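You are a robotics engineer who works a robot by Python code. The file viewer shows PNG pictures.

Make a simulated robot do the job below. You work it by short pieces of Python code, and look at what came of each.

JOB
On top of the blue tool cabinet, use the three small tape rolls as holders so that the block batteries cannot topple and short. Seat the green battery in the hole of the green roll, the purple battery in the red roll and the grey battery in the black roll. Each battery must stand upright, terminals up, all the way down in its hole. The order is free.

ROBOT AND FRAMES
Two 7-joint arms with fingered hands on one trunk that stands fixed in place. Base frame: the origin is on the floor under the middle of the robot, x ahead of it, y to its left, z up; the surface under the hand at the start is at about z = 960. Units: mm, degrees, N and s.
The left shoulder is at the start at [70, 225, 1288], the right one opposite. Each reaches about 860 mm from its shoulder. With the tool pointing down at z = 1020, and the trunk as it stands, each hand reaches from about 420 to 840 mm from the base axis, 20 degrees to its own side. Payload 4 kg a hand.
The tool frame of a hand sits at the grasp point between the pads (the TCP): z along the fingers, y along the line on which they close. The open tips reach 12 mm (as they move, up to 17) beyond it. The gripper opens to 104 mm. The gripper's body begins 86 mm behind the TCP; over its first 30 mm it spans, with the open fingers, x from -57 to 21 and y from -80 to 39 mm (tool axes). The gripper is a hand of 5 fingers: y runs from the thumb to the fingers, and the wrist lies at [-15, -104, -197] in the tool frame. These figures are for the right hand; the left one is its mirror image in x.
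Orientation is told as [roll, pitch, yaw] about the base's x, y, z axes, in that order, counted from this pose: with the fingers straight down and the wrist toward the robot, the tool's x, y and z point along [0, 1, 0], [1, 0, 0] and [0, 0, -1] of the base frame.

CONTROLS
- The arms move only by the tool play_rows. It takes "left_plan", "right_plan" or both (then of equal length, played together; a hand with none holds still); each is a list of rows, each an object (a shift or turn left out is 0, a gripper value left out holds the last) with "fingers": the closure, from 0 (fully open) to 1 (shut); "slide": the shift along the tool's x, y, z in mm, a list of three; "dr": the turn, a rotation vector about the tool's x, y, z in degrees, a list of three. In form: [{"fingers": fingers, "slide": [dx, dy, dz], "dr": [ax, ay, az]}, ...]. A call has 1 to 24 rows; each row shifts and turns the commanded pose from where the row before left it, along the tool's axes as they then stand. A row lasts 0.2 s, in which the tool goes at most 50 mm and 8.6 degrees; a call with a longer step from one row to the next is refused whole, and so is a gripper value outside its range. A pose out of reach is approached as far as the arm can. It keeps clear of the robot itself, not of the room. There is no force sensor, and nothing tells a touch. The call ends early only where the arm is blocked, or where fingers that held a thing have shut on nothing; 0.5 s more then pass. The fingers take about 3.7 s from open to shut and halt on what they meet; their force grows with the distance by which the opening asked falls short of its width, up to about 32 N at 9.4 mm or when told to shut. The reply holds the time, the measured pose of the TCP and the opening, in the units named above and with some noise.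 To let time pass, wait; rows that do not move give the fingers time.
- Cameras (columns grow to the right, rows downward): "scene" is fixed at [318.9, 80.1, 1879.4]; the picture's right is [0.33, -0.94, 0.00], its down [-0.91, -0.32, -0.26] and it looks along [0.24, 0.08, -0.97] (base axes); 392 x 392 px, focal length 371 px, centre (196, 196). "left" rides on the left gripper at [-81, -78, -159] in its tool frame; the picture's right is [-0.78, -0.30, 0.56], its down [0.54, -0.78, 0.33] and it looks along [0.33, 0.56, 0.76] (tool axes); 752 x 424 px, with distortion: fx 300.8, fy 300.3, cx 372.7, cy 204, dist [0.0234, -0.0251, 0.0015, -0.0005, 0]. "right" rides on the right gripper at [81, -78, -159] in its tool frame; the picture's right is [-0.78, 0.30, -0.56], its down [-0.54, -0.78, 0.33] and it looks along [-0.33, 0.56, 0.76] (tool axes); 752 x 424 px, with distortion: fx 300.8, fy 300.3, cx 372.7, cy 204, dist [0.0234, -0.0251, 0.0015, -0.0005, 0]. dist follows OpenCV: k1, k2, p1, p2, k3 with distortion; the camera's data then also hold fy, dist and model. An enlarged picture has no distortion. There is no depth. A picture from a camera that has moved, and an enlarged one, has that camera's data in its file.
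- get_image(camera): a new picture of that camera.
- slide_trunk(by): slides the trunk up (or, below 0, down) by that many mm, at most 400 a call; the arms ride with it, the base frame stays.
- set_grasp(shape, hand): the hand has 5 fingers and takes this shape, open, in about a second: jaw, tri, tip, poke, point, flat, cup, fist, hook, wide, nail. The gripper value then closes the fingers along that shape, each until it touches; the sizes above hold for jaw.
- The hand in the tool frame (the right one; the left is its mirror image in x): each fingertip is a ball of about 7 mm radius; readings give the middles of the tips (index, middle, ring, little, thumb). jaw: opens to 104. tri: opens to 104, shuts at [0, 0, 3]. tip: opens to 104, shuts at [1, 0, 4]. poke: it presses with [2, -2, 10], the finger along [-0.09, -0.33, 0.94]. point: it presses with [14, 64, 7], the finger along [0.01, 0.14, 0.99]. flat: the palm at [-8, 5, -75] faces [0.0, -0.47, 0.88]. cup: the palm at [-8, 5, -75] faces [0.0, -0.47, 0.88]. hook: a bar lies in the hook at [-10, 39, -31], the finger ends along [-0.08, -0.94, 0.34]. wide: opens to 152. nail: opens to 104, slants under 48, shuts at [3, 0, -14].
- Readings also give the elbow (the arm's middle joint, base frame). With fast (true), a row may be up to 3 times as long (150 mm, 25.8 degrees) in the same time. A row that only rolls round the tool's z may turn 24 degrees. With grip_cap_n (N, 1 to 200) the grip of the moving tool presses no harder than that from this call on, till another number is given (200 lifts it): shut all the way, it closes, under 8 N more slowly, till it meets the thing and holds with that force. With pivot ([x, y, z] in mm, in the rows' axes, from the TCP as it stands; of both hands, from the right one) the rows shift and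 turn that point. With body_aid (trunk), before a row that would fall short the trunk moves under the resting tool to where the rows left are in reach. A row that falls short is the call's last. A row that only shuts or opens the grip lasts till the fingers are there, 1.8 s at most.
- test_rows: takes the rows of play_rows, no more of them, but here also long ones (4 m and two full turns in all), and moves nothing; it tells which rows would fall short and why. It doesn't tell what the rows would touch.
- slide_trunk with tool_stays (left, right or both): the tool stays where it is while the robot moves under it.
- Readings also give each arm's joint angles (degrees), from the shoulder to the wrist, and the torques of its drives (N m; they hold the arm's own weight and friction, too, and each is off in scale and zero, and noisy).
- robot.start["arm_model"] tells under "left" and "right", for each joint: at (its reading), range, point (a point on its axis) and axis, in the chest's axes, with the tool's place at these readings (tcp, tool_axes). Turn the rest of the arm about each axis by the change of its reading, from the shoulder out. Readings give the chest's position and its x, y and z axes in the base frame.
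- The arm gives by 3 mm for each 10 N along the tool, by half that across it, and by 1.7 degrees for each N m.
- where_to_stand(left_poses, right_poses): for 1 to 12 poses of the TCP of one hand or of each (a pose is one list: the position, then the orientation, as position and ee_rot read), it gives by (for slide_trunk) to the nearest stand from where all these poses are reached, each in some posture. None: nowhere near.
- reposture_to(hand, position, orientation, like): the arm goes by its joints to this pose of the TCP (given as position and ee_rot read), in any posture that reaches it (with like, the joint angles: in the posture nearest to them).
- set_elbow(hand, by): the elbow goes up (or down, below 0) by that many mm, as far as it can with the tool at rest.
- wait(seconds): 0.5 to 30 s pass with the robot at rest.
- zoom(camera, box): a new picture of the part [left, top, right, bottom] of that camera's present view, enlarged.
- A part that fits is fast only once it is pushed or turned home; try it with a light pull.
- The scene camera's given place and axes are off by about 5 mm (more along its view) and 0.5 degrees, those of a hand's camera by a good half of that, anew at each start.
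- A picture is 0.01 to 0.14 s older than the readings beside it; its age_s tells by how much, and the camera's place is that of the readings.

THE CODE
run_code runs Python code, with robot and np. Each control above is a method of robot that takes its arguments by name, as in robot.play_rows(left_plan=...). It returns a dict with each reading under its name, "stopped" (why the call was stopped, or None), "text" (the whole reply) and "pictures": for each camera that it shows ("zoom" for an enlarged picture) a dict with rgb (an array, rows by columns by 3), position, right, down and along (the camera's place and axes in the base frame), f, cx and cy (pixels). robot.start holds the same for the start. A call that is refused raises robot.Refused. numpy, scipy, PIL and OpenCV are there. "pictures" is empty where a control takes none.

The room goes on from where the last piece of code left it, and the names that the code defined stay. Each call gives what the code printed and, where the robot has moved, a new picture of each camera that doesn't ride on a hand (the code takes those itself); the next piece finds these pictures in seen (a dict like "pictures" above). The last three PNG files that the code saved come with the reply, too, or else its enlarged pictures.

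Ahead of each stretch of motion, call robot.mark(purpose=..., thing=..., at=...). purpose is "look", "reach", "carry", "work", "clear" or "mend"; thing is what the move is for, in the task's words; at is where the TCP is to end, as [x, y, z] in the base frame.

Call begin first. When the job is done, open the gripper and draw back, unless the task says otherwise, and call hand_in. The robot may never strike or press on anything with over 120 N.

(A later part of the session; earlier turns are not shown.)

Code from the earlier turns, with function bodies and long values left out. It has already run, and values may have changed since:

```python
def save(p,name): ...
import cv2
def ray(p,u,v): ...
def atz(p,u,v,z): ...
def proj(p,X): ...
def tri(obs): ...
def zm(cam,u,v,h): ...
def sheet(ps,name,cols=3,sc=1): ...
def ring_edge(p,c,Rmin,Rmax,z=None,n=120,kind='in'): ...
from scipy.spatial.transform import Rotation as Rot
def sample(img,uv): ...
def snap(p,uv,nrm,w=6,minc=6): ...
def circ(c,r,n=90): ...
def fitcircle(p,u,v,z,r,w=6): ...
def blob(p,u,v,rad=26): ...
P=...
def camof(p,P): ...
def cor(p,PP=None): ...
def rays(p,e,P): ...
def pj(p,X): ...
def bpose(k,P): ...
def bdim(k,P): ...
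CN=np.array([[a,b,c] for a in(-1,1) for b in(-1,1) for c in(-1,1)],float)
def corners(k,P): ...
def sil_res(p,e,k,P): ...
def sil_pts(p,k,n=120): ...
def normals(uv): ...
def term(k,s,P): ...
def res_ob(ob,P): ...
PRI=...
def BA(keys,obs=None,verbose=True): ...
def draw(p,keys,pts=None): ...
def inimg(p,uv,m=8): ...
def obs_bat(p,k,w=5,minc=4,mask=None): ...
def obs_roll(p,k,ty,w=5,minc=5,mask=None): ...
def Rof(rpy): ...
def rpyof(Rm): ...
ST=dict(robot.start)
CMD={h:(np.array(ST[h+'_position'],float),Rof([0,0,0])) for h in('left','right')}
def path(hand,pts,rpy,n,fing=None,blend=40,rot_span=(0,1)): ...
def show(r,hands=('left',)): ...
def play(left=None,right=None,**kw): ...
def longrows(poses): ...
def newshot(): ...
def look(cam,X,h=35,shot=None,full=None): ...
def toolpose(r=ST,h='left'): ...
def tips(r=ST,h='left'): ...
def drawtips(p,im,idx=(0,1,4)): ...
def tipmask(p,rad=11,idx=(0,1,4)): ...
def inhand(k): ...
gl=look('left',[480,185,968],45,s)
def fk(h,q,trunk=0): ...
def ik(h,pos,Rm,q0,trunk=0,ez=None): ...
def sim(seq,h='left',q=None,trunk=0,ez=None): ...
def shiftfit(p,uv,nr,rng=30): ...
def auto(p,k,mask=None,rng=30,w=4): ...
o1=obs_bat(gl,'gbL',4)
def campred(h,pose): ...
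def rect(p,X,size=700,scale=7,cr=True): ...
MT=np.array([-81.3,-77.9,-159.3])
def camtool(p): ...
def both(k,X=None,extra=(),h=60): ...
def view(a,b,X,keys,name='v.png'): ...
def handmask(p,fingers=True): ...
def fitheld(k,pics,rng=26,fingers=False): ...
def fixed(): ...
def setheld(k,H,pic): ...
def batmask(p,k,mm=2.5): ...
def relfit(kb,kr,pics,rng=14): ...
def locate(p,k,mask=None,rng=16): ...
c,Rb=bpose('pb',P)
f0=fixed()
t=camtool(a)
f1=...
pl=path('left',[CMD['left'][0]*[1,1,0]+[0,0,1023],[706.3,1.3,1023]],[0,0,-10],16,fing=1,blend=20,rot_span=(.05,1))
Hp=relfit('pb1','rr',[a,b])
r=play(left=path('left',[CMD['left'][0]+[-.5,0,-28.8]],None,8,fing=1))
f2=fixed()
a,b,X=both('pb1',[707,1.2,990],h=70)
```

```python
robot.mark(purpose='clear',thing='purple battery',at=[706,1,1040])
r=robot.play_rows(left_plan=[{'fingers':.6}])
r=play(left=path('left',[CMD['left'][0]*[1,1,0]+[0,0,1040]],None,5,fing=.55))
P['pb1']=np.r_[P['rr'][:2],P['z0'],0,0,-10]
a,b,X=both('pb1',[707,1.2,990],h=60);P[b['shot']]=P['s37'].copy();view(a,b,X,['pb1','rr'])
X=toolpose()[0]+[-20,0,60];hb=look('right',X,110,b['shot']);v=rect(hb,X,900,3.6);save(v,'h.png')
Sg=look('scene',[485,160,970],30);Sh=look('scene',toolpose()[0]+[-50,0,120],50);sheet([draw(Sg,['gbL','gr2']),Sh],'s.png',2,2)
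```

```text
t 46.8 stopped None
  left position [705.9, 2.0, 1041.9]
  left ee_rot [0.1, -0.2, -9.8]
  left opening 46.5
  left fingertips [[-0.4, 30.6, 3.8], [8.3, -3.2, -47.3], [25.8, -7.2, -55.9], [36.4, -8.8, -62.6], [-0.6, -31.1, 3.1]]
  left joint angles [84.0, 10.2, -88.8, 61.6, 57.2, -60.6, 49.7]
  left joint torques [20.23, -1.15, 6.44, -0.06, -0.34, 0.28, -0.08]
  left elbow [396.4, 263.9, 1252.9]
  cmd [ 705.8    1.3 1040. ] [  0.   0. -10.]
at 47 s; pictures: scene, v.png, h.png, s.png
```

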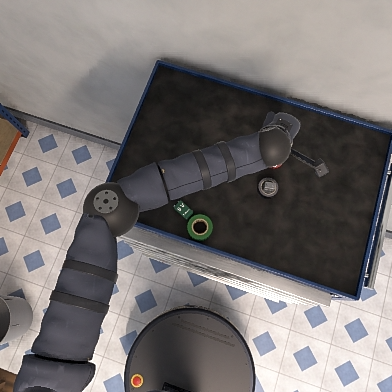

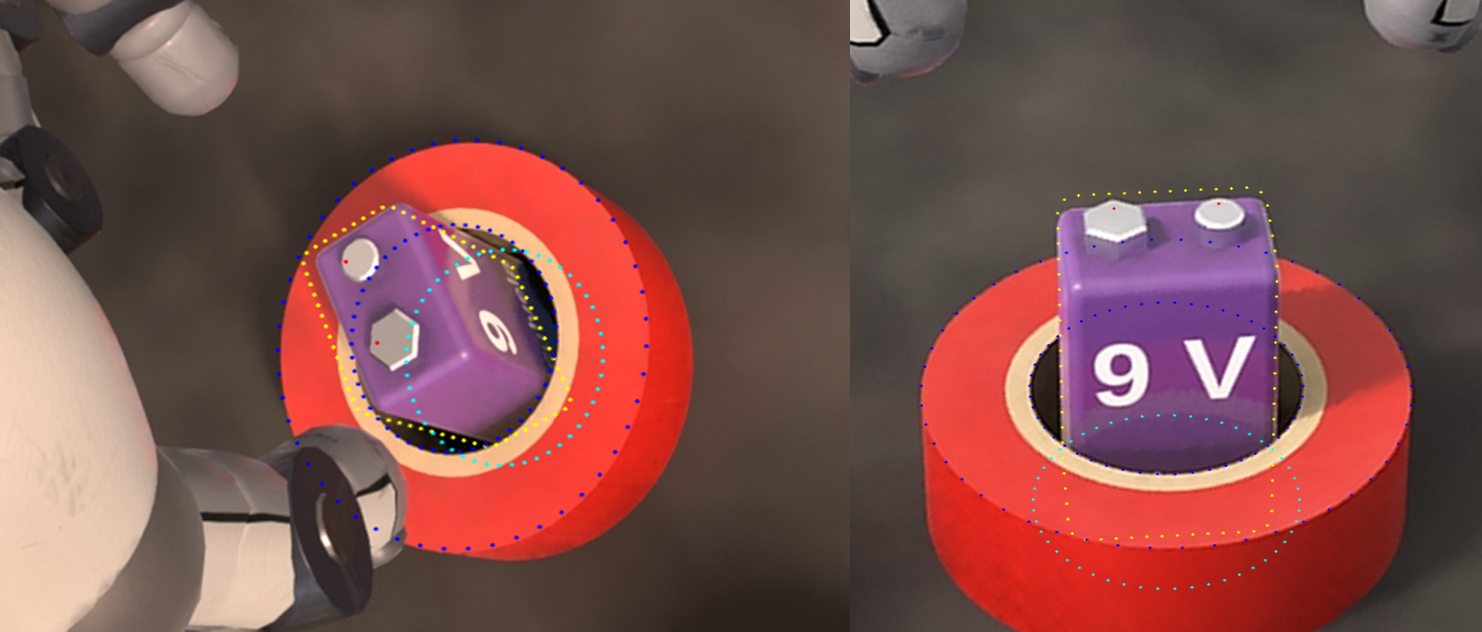

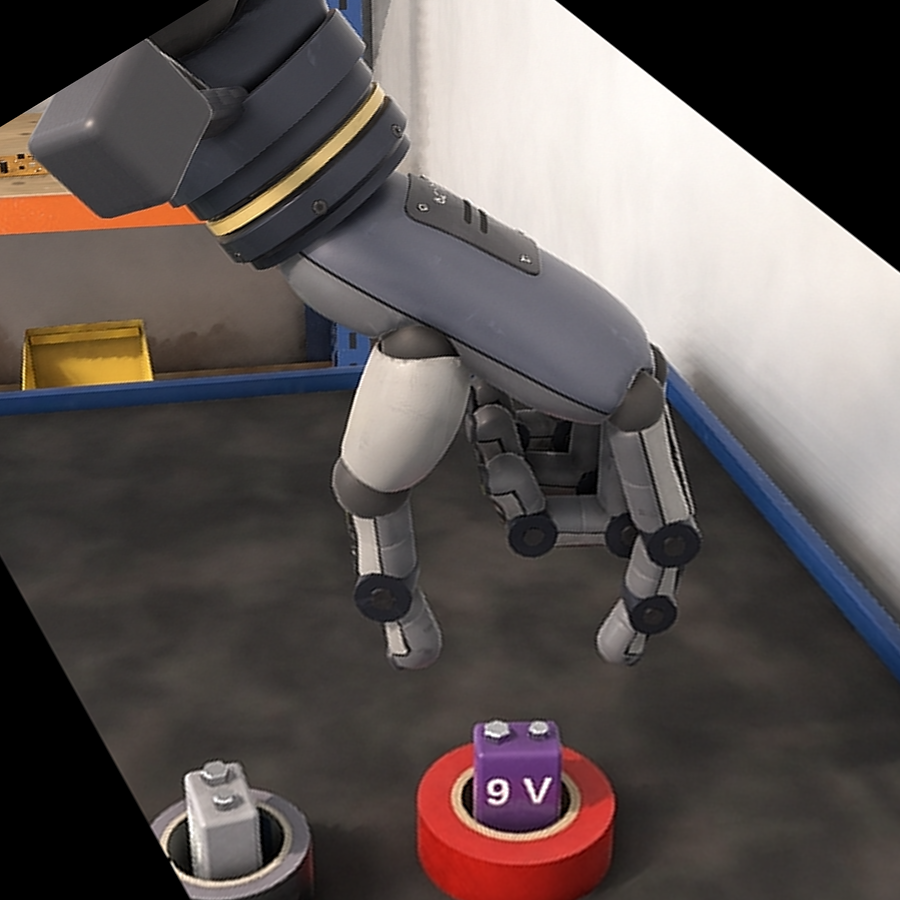

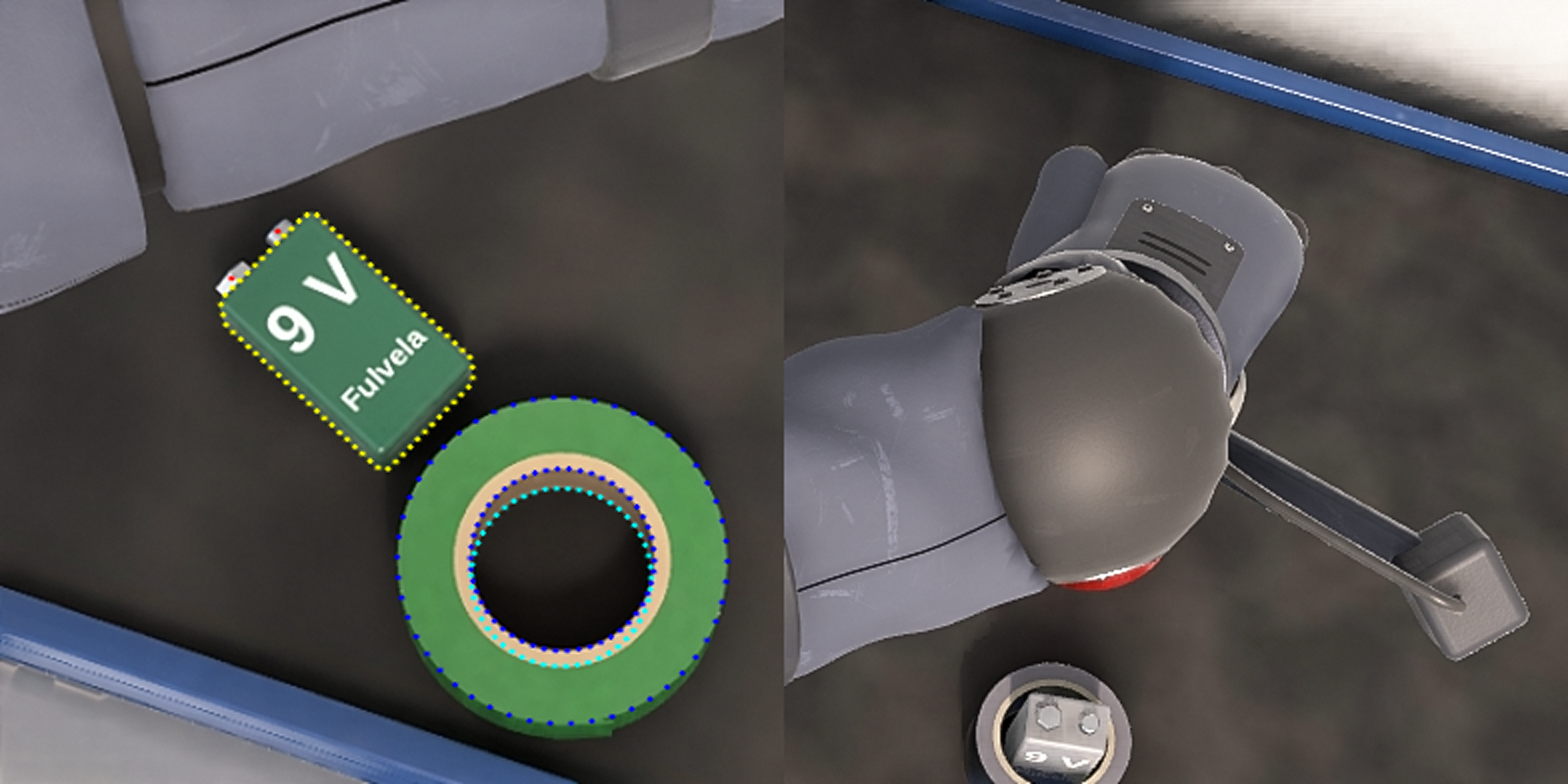

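```python
def topmask(p,k,hmin):
    c,Rb=bpose(k,P);D=P['dim']
    C=c+(CN*[D[0]/2+1.5,D[1]/2+1.5,(D[2]-hmin)/2+1]+[0,0,(D[2]+hmin)/2+1])@Rb.T
    h=cv2.convexHull(pj(p,C).astype(np.float32))
    return lambda a:np.array([cv2.pointPolygonTest(h,(float(x),float(y)),False)>0 for x,y in a])
def seated(kb,kr,pics,rng=16):
    PRI[kb]=(P[kb].copy(),np.array([5,5,5,10,10,10]));ro=[]
    for p in pics:
        hm,bm=handmask(p),batmask(p,kb,4);ro.append(auto(p,kr,lambda a:hm(a)&bm(a),10,2.5));PRI[p['shot']]=(np.zeros(6),np.array([1.5,1.5,1.,.08,.08,.08]))
    sh=[p['shot'] for p in pics];BA(sh,ro,False)
    ro+=[obs_roll(p,kr,'o',3,4,batmask(p,kb,4)) for p in pics];BA(sh,ro,False)
    obs=[auto(p,kb,topmask(p,kb,26),rng) for p in pics];BA([kb],obs,False)
    for w in(5,3):
        obs=[obs_bat(p,kb,w,3,topmask(p,kb,26)) for p in pics];BA([kb],obs,w==3)
    print([(len(o[2]),res_ob(o,P).std().round(2)) for o in obs],'bottom-hole',P[kb][:3]-np.r_[P[kr][:2],P['z0']])
X=[707,1.2,990];seated('pb1','rr',[a,b]);view(a,b,X,['pb1','rr'])
o1=auto(Sg,'gbL',rng=6);PRI['gbL'][0][2]=P['z0'][0]+8.55;BA(['gbL'],[o1,auto(gl,'gbL',rng=10)])
cL,RL=bpose('gbL',P);print(cL+RL[:,2]*31)
for ez in(1200,1250):
    sim([[600,100,1050,-20,0,-17],[499,184,1010,-43,0,-25],[499,184,972,-43,0,-25],[499,184,1020,-43,0,-25],[490,165,1025,-10,0,-30],[478,140,1025,20,0,-35],[466,122,1022,47,0,-40],[466,122,993,47,0,-40]],ez=ez)
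print(robot.test_rows(left_plan=longrows([[499,184,1010,-43,0,-25],[499,184,972,-43,0,-25],[499,184,1020,-43,0,-25],[466,122,1022,47,0,-40],[466,122,993,47,0,-40]]))['text'])
```

```text
Traceback (most recent call last):
  File "code34", line 17, in <module>
    X=[707,1.2,990];seated('pb1','rr',[a,b]);view(a,b,X,['pb1','rr'])
                    ~~~~~~^^^^^^^^^^^^^^^^^^
  File "code34", line 10, in seated
    hm,bm=handmask(p),batmask(p,kb,4);ro.append(auto(p,kr,lambda a:hm(a)&bm(a),10,2.5));PRI[p['shot']]=(np.zeros(6),np.array([1.5,1.5,1.,.08,.08,.08]))
                                                ~~~~^^^^^^^^^^^^^^^^^^^^^^^^^^^^^^^^^^
  File "code16", line 23, in auto
    d=shiftfit(p,uv[ok],nr[ok],rng);e,o2=snap(p,uv+d,nr,w,3);print(k,p['cam'],'shift',d,(ok&o2).sum())
                                                ~~^~
TypeError: unsupported operand type(s) for +: 'float' and 'NoneType'
at 47 s; pictures: none, as the robot has not moved
```

```python
def seated(kb,kr,pics,rng=16):
    PRI[kb]=(P[kb].copy(),np.array([5,5,5,10,10,10]));sh=[p['shot'] for p in pics]
    for k in sh: PRI[k]=(np.zeros(6),np.array([1.5,1.5,1.,.08,.08,.08]))
    for w in(10,5,3):
        ro=[]
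        for p in pics:
            tm=topmask(p,kb,18)
            for ty in('o' if w>3 else 'oi'): ro.append(obs_roll(p,kr,ty,w,4,lambda a:~tm(a)))
        BA(sh,ro,False)
    obs=[auto(p,kb,topmask(p,kb,27),rng) for p in pics];BA([kb],obs,False)
    for w in(5,3):
        obs=[obs_bat(p,kb,w,3,topmask(p,kb,27)) for p in pics];BA([kb],obs,w==3)
    print([(len(o[2]),res_ob(o,P).std().round(2)) for o in obs],'bottom-hole',P[kb][:3]-np.r_[P[kr][:2],P['z0']])
X=[707,1.2,990];seated('pb1','rr',[a,b]);view(a,b,X,['pb1','rr'])
o1=auto(Sg,'gbL',rng=6);PRI['gbL'][0][2]=P['z0'][0]+8.55;BA(['gbL'],[o1,auto(gl,'gbL',rng=10)])
cL,RL=bpose('gbL',P);print(cL+RL[:,2]*31)
for ez in(1200,1250):
    sim([[600,100,1050,-20,0,-17],[499,184,1010,-43,0,-25],[499,184,972,-43,0,-25],[499,184,1020,-43,0,-25],[490,165,1025,-10,0,-30],[478,140,1025,20,0,-35],[466,122,1022,47,0,-40],[466,122,993,47,0,-40]],ez=ez)
print(robot.test_rows(left_plan=longrows([[499,184,1010,-43,0,-25],[499,184,972,-43,0,-25],[499,184,1020,-43,0,-25],[466,122,1022,47,0,-40],[466,122,993,47,0,-40]]))['text'])
```

```text
pb1 L shift [ 8 -4] 43
pb1 R shift [4 2] 35
cost 2.0
pb1 [706.51  -1.03 959.66  -0.6    0.22  -9.02] +- [0.52 0.95 0.34 1.55 0.75 0.86]
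[(44, np.float64(0.17)), (39, np.float64(0.09))] bottom-hole [-0.54 -2.22 -0.15]
gbL S shift [0 0] 74
gbL L shift [-2  0] 79
cost 0.7
gbL [485.25 155.64 968.37 -90.    -0.   -24.87] +- [0.12 0.1  0.05 0.05 0.05 0.27]
[498.29 183.77 968.37]
[600, 100, 1050, -20, 0, -17] [ 68.  42. -70.  96.  68. -56.  42.] 0.0 [ 311.  433. 1200.]
[499, 184, 1010, -43, 0, -25] [ 54.  64. -69. 100. 117. -40.   0.] 0.0 [ 202.  515. 1200.]
[499, 184, 972, -43, 0, -25] [ 57.  63. -78.  96. 123. -35.  -8.] 0.0 [ 211.  511. 1200.]
[499, 184, 1020, -43, 0, -25] [ 53.  65. -67. 101. 115. -41.   2.] 0.0 [ 201.  515. 1200.]
[490, 165, 1025, -10, 0, -30] [ 58.  60. -66. 118.  66. -57.  30.] 0.0 [ 229.  501. 1200.]
[478, 140, 1025, 20, 0, -35] [ 67.  48. -80. 130.  35. -79.  40.] 0.0 [ 288.  457. 1200.]
[466, 122, 1022, 47, 0, -40] [  73.   34. -100.  133.   11. -100.   41.] 0.0 [ 341.  393. 1200.]
[466, 122, 993, 47, 0, -40] [  73.   33. -107.  130.    8.  -98.   46.] 0.0 [ 344.  388. 1200.]
[600, 100, 1050, -20, 0, -17] [ 81.  44. -88.  96.  74. -46.  46.] 0.0 [ 318.  440. 1250.]
[499, 184, 1010, -43, 0, -25] [ 77.  66. -99. 100. 133. -32. -10.] 0.0 [ 219.  517. 1250.]
[499, 184, 972, -43, 0, -25] [  79.   63. -108.   96.  145.  -27.  -23.] 0.0 [ 234.  509. 1250.]
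[499, 184, 1020, -43, 0, -25] [ 76.  66. -96. 101. 131. -33.  -7.] 0.0 [ 217.  519. 1250.]
[490, 165, 1025, -10, 0, -30] [ 77.  62. -88. 118.  69. -48.  35.] 0.0 [ 238.  507. 1250.]
[478, 140, 1025, 20, 0, -35] [ 81.  48. -96. 130.  37. -74.  49.] 0.0 [ 300.  459. 1250.]
[466, 122, 1022, 47, 0, -40] [  84.   31. -111.  133.   16.  -98.   52.] 0.0 [ 359.  380. 1250.]
[466, 122, 993, 47, 0, -40] [  84.   29. -118.  130.   13.  -96.   57.] 0.0 [ 365.  369. 1250.]
every row is in reach
left fingertips at the last pose, as now bent (base frame): [[491.0, 105.0, 990.0], [444.0, 102.0, 1031.0], [445.0, 108.0, 1050.0], [446.0, 111.0, 1062.0], [444.0, 143.0, 991.0]]
at 47 s; pictures: scene, v.png
```

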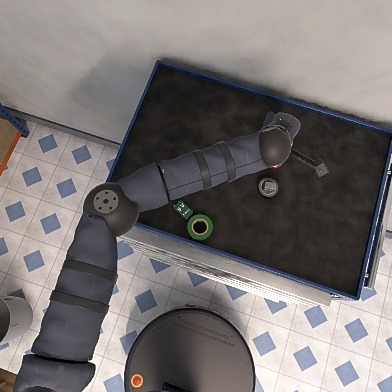

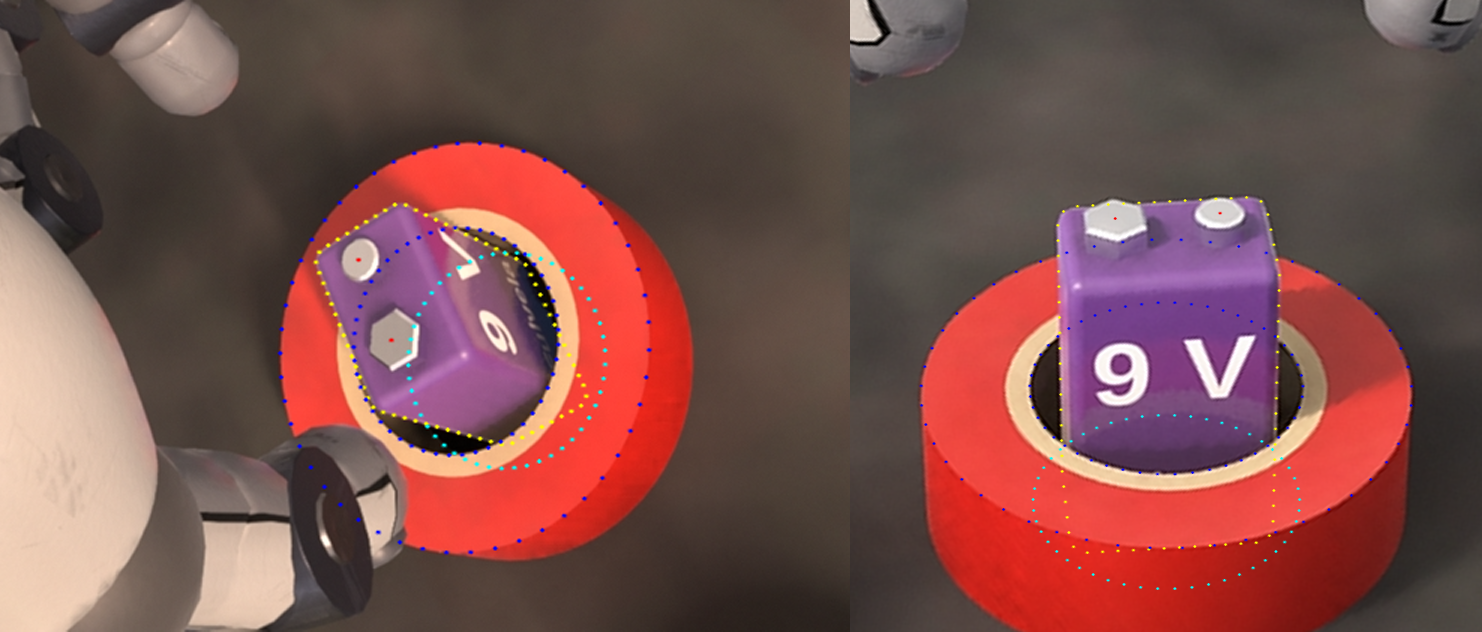

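```python
Rg=Rof([-42,0,-24.9]);pin=cL+RL[:,2]*30.5;pin[2]=970.0;Tg=pin-Rg@np.array([-.4,0,3.7]);print(Tg)
pl=path('left',[[660,60,1055],Tg+[0,0,65],Tg+[0,0,22]],[-42,0,-24.9],17,fing=.55,blend=35,rot_span=(.05,.92))
print(robot.test_rows(left_plan=pl[0])['text'][:300])
robot.mark(purpose='mend',thing='green battery',at=Tg.round(1).tolist())
r=play(left=pl)
a,b,X=both('gbL',pin+[0,0,8],h=70);P[b['shot']]=P['s37'].copy();view(a,b,X,['gbL','gr2'])
hb=look('right',pin+[0,40,40],75,b['shot']);save(rect(hb,pin+[0,40,40],800,3.5),'h.png')
```

```text
[499.24 185.83 972.48]
every row is in reach
left fingertips at the last pose, as now bent (base frame): [[525.0, 170.0, 992.0], [511.0, 221.0, 1024.0], [517.0, 239.0, 1019.0], [521.0, 251.0, 1017.0], [470.0, 197.0, 992.0]]
t 50.5 stopped None
  left position [499.1, 184.6, 995.2]
  left ee_rot [-42.0, -0.1, -24.7]
  left opening 46.5
  left fingertips [[-0.4, 30.6, 3.8], [8.3, -3.2, -47.3], [25.8, -7.2, -55.9], [36.4, -8.8, -62.6], [-0.6, -31.1, 3.1]]
  left joint angles [54.3, 64.3, -71.9, 99.5, 116.6, -37.7, -1.2]
  left joint torques [11.89, 5.29, 7.45, 1.52, 0.39, 0.5, -0.07]
  left elbow [203.0, 515.4, 1198.9]
  cmd [499.24 185.83 994.48] [-42.    0.  -24.9]
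at 51 s; pictures: scene, v.png, h.png
```

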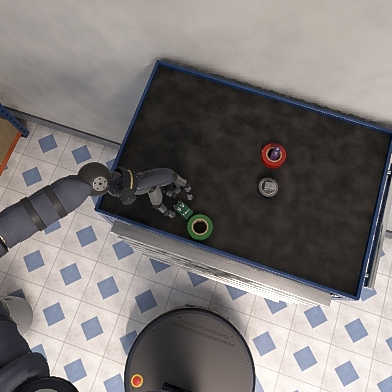

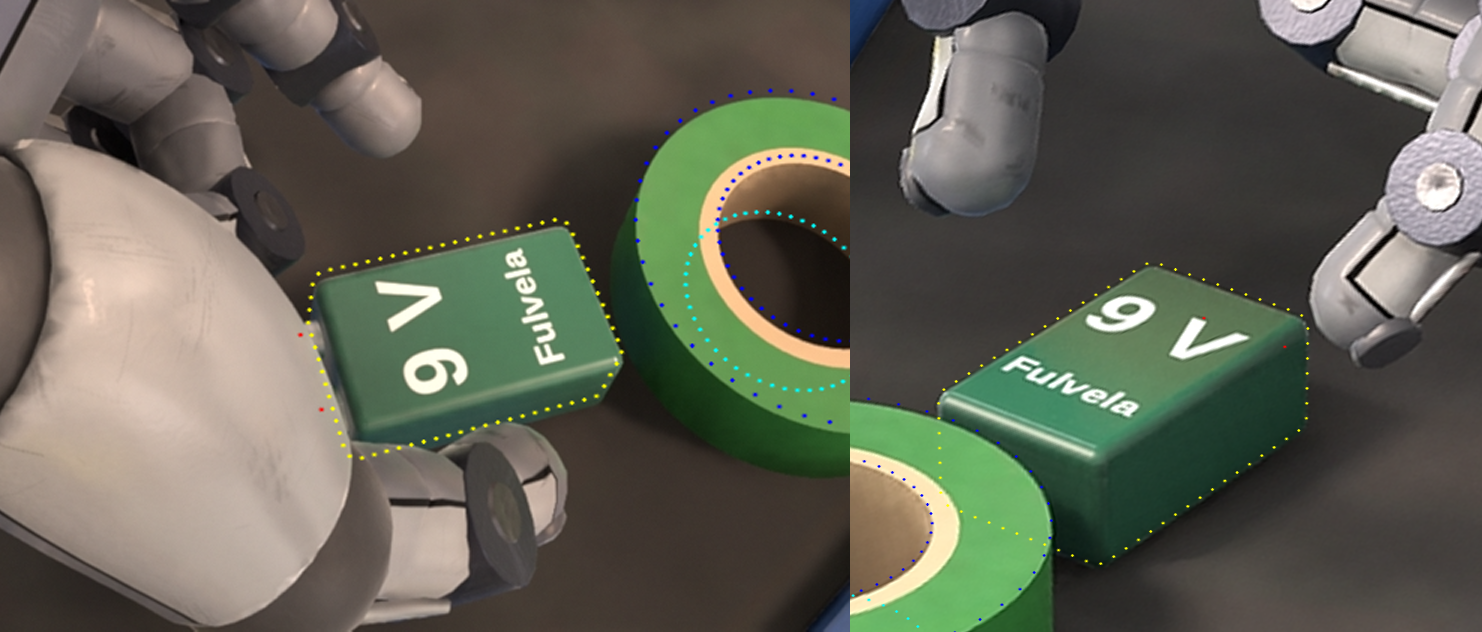

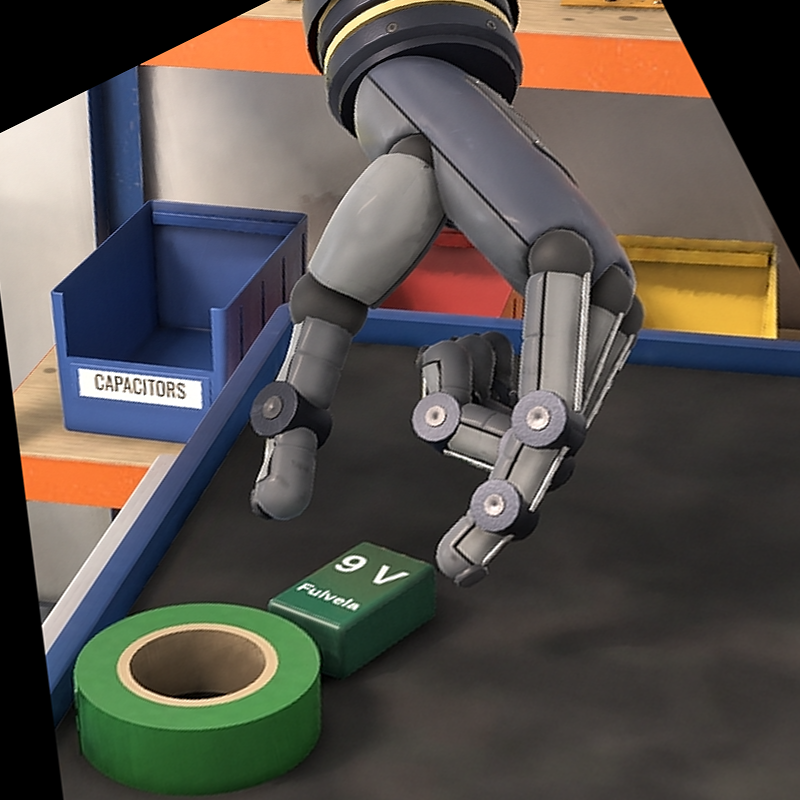

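```python
hm=handmask(a);PRI[a['shot']]=(np.zeros(6),np.array([1.,1.,1.,.08,.08,.08]))
obs=[auto(a,'gbL',lambda u:hm(u)&(u[:,0]>325),14),auto(a,'gr2',None,14)];BA([a['shot']],obs)
t=camtool(a);T=t[0]+np.array(ST['left_fingertips'])@t[1].T;print(t[0],T,(T-cL)@RL)
mid=(T[0]+T[4])/2;d=pin-mid;print('to go',d)
q=CMD['left'][0]+np.array([.7*d[0],.7*d[1],d[2]]);print(q)
r=play(left=path('left',[q+[0,0,12],q],None,6,fing=.62,blend=6))
a,b,X=both('gbL',pin,h=70);P[b['shot']]=P['s37'].copy()
hm=handmask(a);PRI[a['shot']]=(np.zeros(6),np.array([1.,1.,1.,.08,.08,.08]))
obs=[auto(a,'gbL',lambda u:hm(u)&(u[:,0]>330),14),auto(a,'gr2',None,14)];BA([a['shot']],obs)
t=camtool(a);T=t[0]+np.array(ST['left_fingertips'])@t[1].T;print(t[0],T,(T-cL)@RL)
view(a,b,X,['gbL','gr2'])
Sg2=look('scene',pin,22);sheet([draw(Sg2,['gbL'])],'s.png',1,2)
```

```text
gbL L shift [0 4] 46
gr2 L shift [0 6] 60
cost 1.9
s43 [-0.19 -1.13 -0.33  0.03 -0.   -0.04] +- [0.34 0.32 0.6  0.08 0.08 0.07]
[499.72 185.18 994.87] [[ 526.35  169.85  992.37]
 [ 512.54  220.97 1024.38]
 [ 516.73  239.67 1019.02]
 [ 520.42  251.57 1016.88]
 [ 470.4   195.85  992.92]] [[ 31.32 -24.    30.17]
 [ -2.71 -56.01  70.75]
 [ -6.78 -50.65  89.48]
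 [ -8.43 -48.51 101.83]
 [-30.39 -24.55  30.23]]
to go [ -0.3    0.46 -22.64]
[499.03 186.15 971.84]
t 52.0 stopped None
  left position [499.0, 185.0, 973.0]
  left ee_rot [-42.0, -0.1, -24.7]
  left opening 37.9
  left fingertips [[-0.4, 27.4, 4.1], [9.0, -3.9, -47.1], [25.8, -6.9, -55.0], [36.7, -8.2, -61.8], [0.2, -27.5, 3.1]]
  left joint angles [51.7, 62.9, -71.7, 97.5, 117.2, -36.5, -4.2]
  left joint torques [12.0, 5.54, 6.83, 2.0, 0.33, 0.34, -0.03]
  left elbow [203.3, 510.3, 1188.3]
  cmd [499.03 186.15 971.84] [-42.    0.  -24.9]
gbL L shift [2 4] 57
gr2 L shift [2 6] 57
cost 2.6
s45 [-0.24 -1.    0.28  0.03 -0.   -0.05] +- [0.32 0.3  0.56 0.08 0.08 0.07]
[499.78 185.12 972.93] [[ 523.41  170.92  970.2 ]
 [ 512.14  221.49 1001.89]
 [ 516.83  238.89  996.51]
 [ 520.93  250.93  994.27]
 [ 473.99  194.85  970.45]] [[ 28.2   -1.83  29.91]
 [ -3.3  -33.52  71.06]
 [ -6.35 -28.14  88.81]
 [ -7.69 -25.89 101.46]
 [-26.71  -2.07  30.84]]
at 52 s; pictures: scene, v.png, s.png
```

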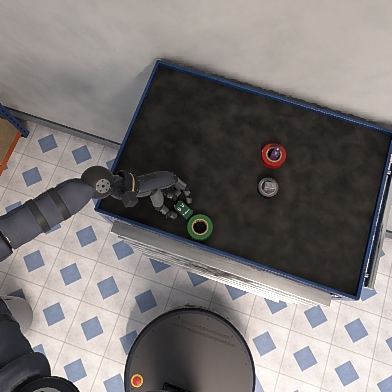

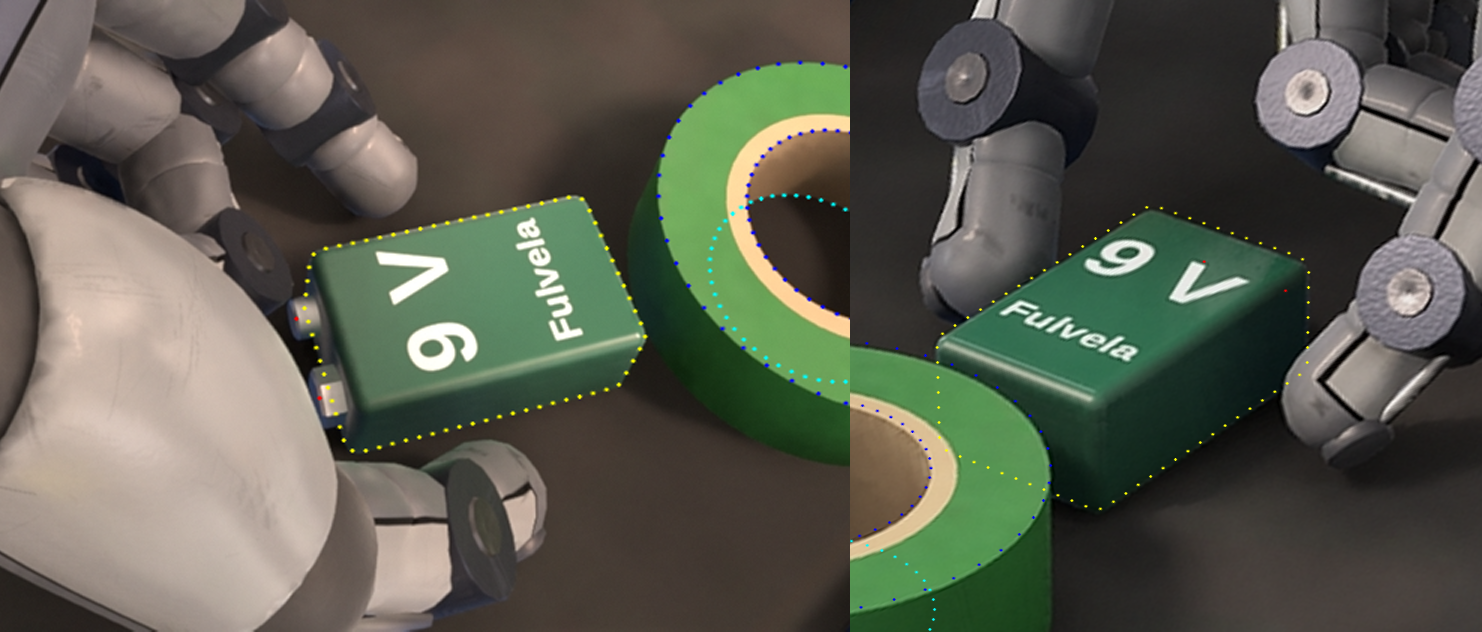

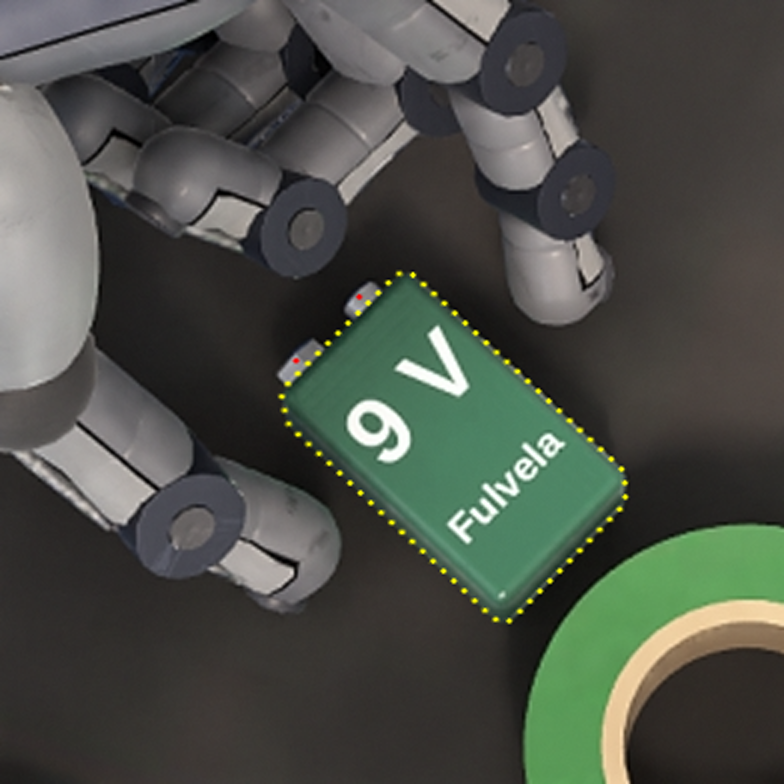

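```python
v=rect(b,X,632,8);Xi,e=tri([(cor(Sg2),280,141),(cor(a),352,118),(v,480,400)]);print(Xi,e,(Xi-cL)@RL)
pl=path('left',[CMD['left'][0]+[-.4,.2,-1.2]],None,1,fing=.65)
pl=(pl[0]+[{'fingers':1}]*3,pl[1])
r=play(left=pl,grip_cap_n=14)
f0=fixed();t=camtool(a);Hg=(t[1].T@(cL+[0,0,1.2]-t[0]),t[1].T@RL)
if ST['left_opening']>17:
    r=play(left=path('left',[CMD['left'][0]+[0,0,6]],None,4,fing=1))
    f1=fixed();P[f1['shot']]=P['s45'].copy();setheld('gb1',Hg,f1)
    a,b,X=both('gb1',pin,h=70);P[b['shot']]=P['s37'].copy();P[a['shot']]=P['s45'].copy();view(a,b,X,['gb1'])
    sheet([f0,f1,np.clip(128+3*(f1['rgb'].astype(int)-f0['rgb']),0,255).astype(np.uint8)],'d.png',2)
```

```text
[521.86 169.52 968.57] [0.24, 0.23, 0.37] [27.38 -0.2  27.99]
t 54.1 stopped None
  left position [499.2, 185.2, 972.7]
  left ee_rot [-42.0, -0.1, -24.7]
  left opening 20.6
  left fingertips [[0.0, 16.5, 4.1], [7.5, -3.2, -56.3], [25.0, -7.8, -63.7], [35.5, -7.1, -68.8], [-1.4, -19.8, 2.5]]
  left joint angles [51.5, 63.0, -71.6, 97.4, 117.3, -36.6, -4.5]
  left joint torques [11.12, 5.61, 6.62, 1.18, 0.19, 0.38, -0.1]
  left elbow [202.7, 508.5, 1190.1]
  cmd [498.63 186.35 970.64] [-42.    0.  -24.9]
t 55.1 stopped None
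  left position [500.3, 184.0, 976.3]
  left ee_rot [-42.0, -0.1, -24.7]
  left opening 19.5
  left fingertips [[-1.0, 17.0, 4.1], [7.7, -2.0, -58.7], [24.1, -4.7, -65.0], [37.1, -5.3, -69.8], [-0.1, -19.6, 2.9]]
  left joint angles [52.0, 63.3, -71.5, 97.9, 117.0, -36.8, -3.7]
  left joint torques [12.58, 6.11, 7.61, 1.89, 0.48, 0.31, 0.0]
  left elbow [205.8, 509.6, 1191.0]
  cmd [498.63 186.35 976.64] [-42.    0.  -24.9]
at 55 s; pictures: scene, v.png, d.png
```

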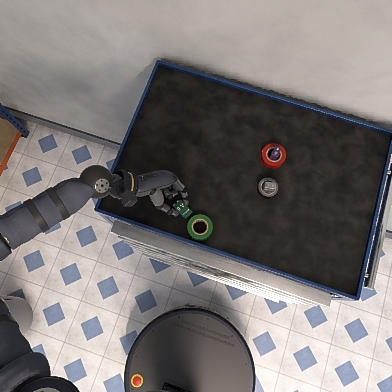

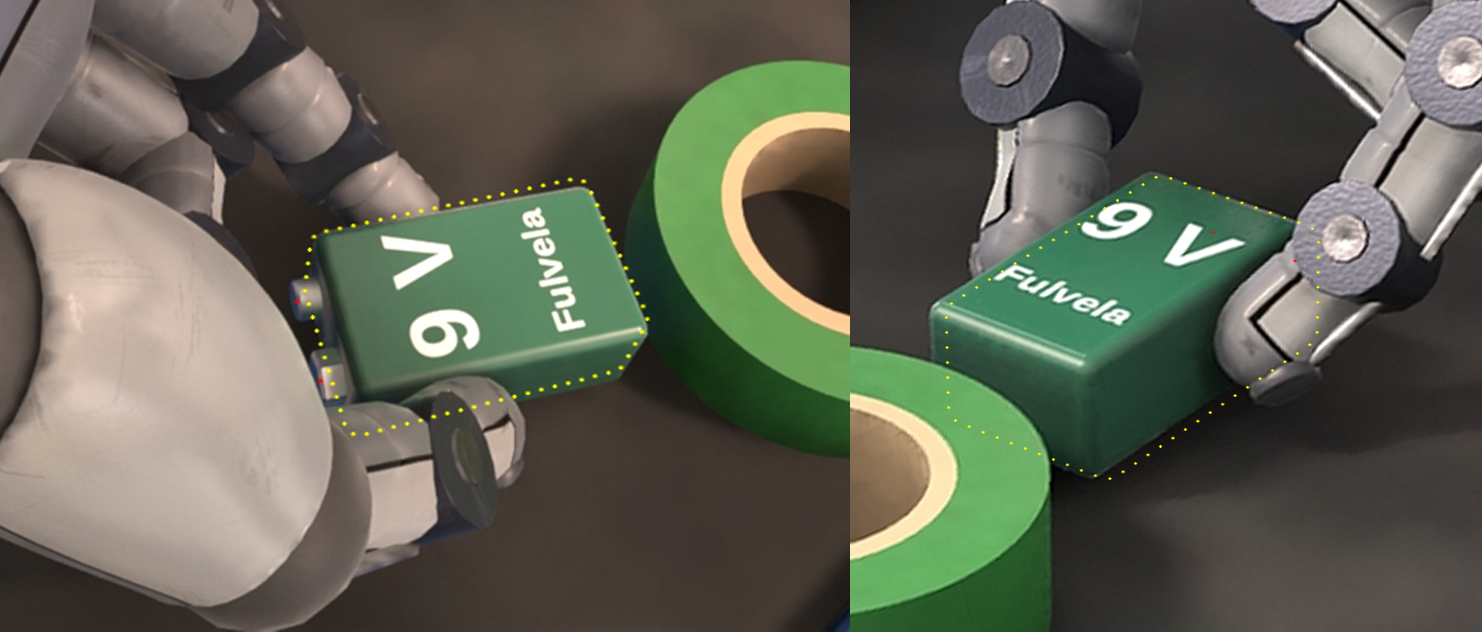

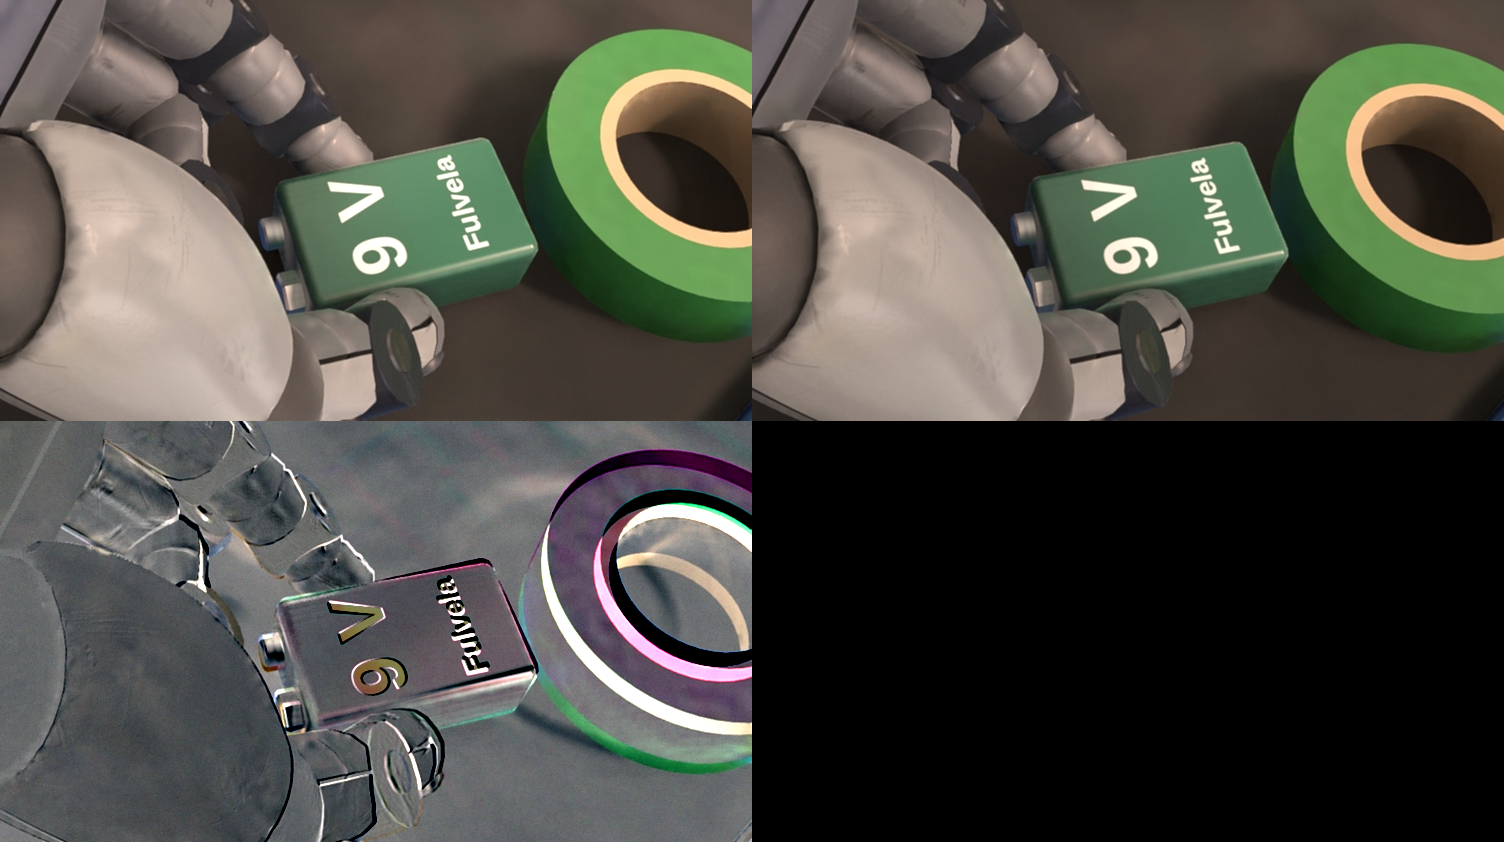

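```python
r=robot.wait(seconds=1);show(r);f2=fixed()
a,b,X=both('gb1',pin,h=70);P[b['shot']]=P['s37'].copy();P[a['shot']]=P['s45'].copy()
PRI[a['shot']]=(P['s45'].copy(),np.array([1.,1.,1.,.08,.08,.08]));BA([a['shot']],[auto(a,'gr2',None,14)])
Sg3=look('scene',pin,22)
Hg=fitheld('gb1',[a,Sg3],14);view(a,b,X,['gb1'])
sheet([f2,np.clip(128+3*(f2['rgb'].astype(int)-f1['rgb']),0,255).astype(np.uint8),draw(Sg3,['gb1'])],'d.png',2)
```

```text
t 56.1 stopped None
  left position [500.3, 184.0, 976.2]
  left ee_rot [-42.0, -0.1, -24.7]
  left opening 19.5
  left fingertips [[-1.0, 17.0, 4.1], [7.7, -2.0, -58.7], [24.1, -4.7, -65.0], [37.1, -5.3, -69.8], [-0.1, -19.6, 2.9]]
  left joint angles [52.0, 63.3, -71.5, 97.9, 117.0, -36.9, -3.7]
  left joint torques [12.09, 5.39, 7.47, 1.53, 0.53, 0.41, -0.05]
  left elbow [205.8, 509.6, 1191.0]
  cmd [498.63 186.35 976.64] [-42.    0.  -24.9]
gr2 L shift [-4 -4] 60
cost 1.6
s52 [ 0.29 -0.24 -0.88  0.02  0.02 -0.05] +- [0.37 0.32 0.69 0.08 0.08 0.08]
gb1 L shift [4 8] 43
gb1 S shift [-6  4] 47
cost 2.5
gb1 [484.14 156.9  972.72 -88.98  -0.52 -26.09] +- [0.15 0.14 0.47 1.2  1.11 0.49]
[(56, np.float64(0.11)), (56, np.float64(0.09))]
in hand: bottom [-21.76  -2.08  24.69] axis [ 0.73  0.03 -0.68] xb [-0.02  1.    0.01]
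tips in battery [[18.3, -0.7, 29.7], [-1.6, -40.9, 78.4], [-18.3, -1.3, 30.2]]
at 56 s; pictures: scene, v.png, d.png
```

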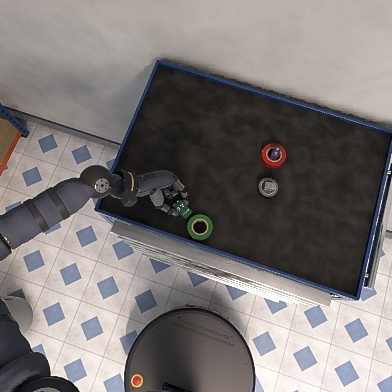

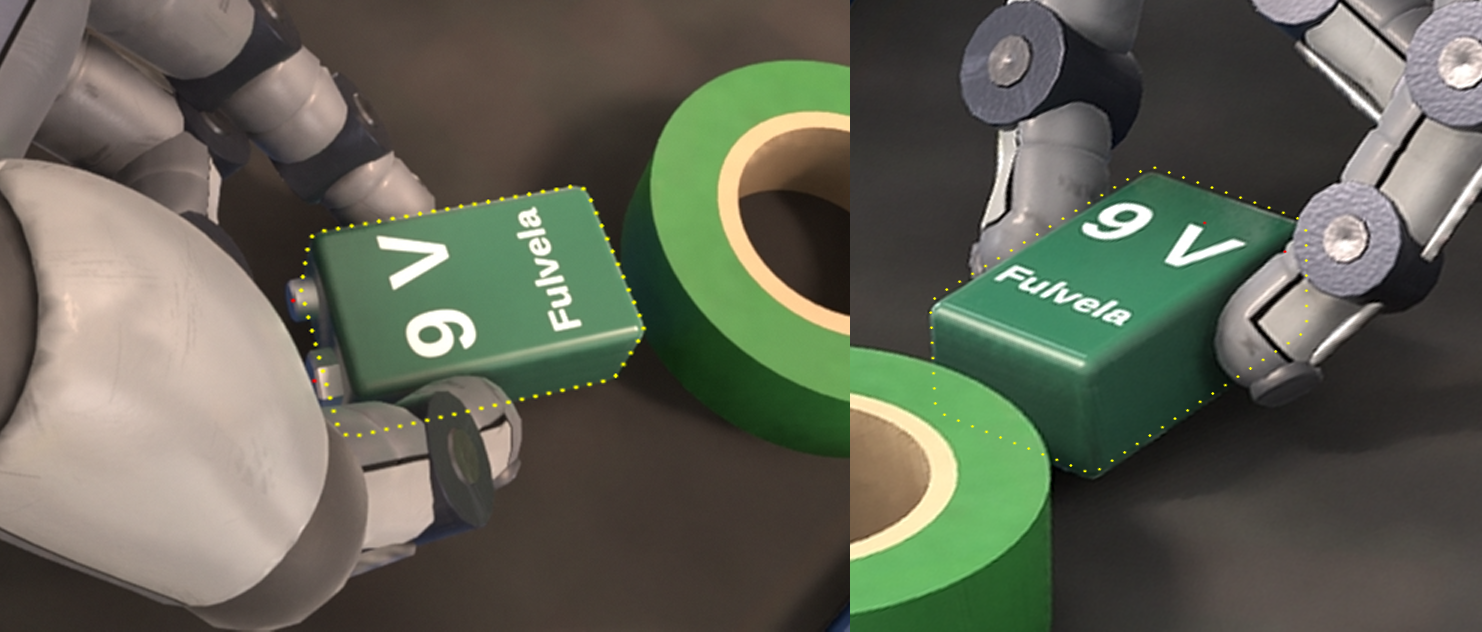

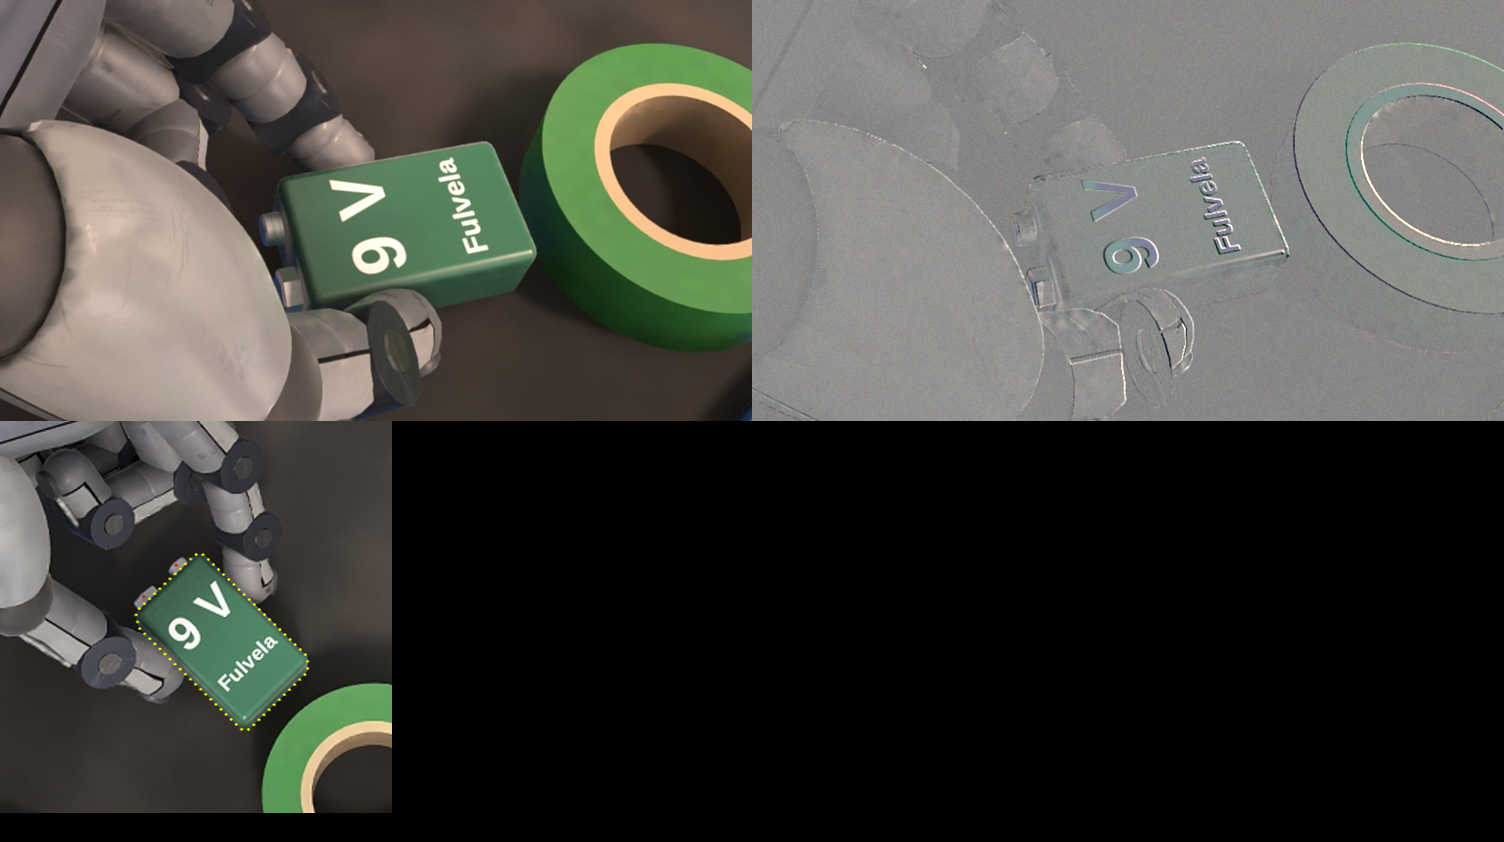

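```python
def objpath(H,pts,Rt,n,**kw):
    p0,R0_=CMD['left'];CMD['left']=(p0+R0_@H[0],R0_)
    rows,_=path('left',pts,Rt,n,**kw);pb,Rm=CMD['left'];CMD['left']=(p0,R0_);p=p0;out=[]
    for row in rows:
        pb=pb+Rm@np.array(row['slide']);Rn=Rm@Rot.from_rotvec(row['dr'],degrees=True).as_matrix();q=pb-Rn@H[0]
        out.append(dict(row,slide=(Rm.T@(q-p)).round(3).tolist()));p,Rm=q,Rn
    return out,(p,Rm)
Rt=Rot.from_euler('z',-40,degrees=True).as_matrix()@Hg[1].T;print(rpyof(Rt))
b0=CMD['left'][0]+CMD['left'][1]@Hg[0];print(b0)
hole=np.r_[P['gr2'][:2],P['z0']]
pl=objpath(Hg,[b0+[2,4,26],hole+[-.3,.8,31]],Rt,24,fing=1,blend=10,rot_span=(.03,1))
print(max(np.linalg.norm(r['dr']) for r in pl[0]),pl[1][0],pl[1][0]+Rt@MT)
tx=robot.test_rows(left_plan=pl[0])['text'];print(tx)
if tx.startswith('every'):
    robot.mark(purpose='carry',thing='green battery',at=(pl[1][0]-[0,0,31]).round(1).tolist())
    r=play(left=pl)
    f3=fixed();setheld('gb1',Hg,f3)
    a,b,X=both('gb1',hole+[0,0,36],h=75);P[b['shot']]=P['s37'].copy();view(a,b,X,['gb1','gr2'])
    Sg3=look('scene',X,22);sheet([draw(Sg3,['gb1','gr2'])],'s.png',1,2)
```

```text
[ 46.97  -1.51 -39.52]
[482.99 157.57 972.85]
5.655447927441291 [ 464.38  119.83 1023.62] [ 293.9    37.59 1070.83]
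every row is in reach
left fingertips at the last pose, as now bent (base frame): [[479.0, 110.0, 1021.0], [438.0, 93.0, 1070.0], [440.0, 100.0, 1086.0], [442.0, 103.0, 1099.0], [450.0, 134.0, 1021.0]]
t 61.1 stopped None
  left position [463.9, 119.8, 1023.1]
  left ee_rot [46.9, -1.6, -39.6]
  left opening 19.4
  left fingertips [[-0.6, 15.8, 3.8], [7.7, -2.0, -58.7], [24.1, -4.7, -65.0], [37.1, -5.3, -69.8], [-2.2, -19.8, 2.7]]
  left joint angles [69.8, 33.8, -98.0, 133.1, 7.8, -101.4, 40.6]
  left joint torques [13.54, -0.08, 5.87, 1.66, -0.99, -0.36, -0.03]
  left elbow [336.1, 391.8, 1187.4]
  cmd [ 464.38  119.83 1023.62] [ 46.97  -1.51 -39.52]
at 61 s; pictures: scene, v.png, s.png
```

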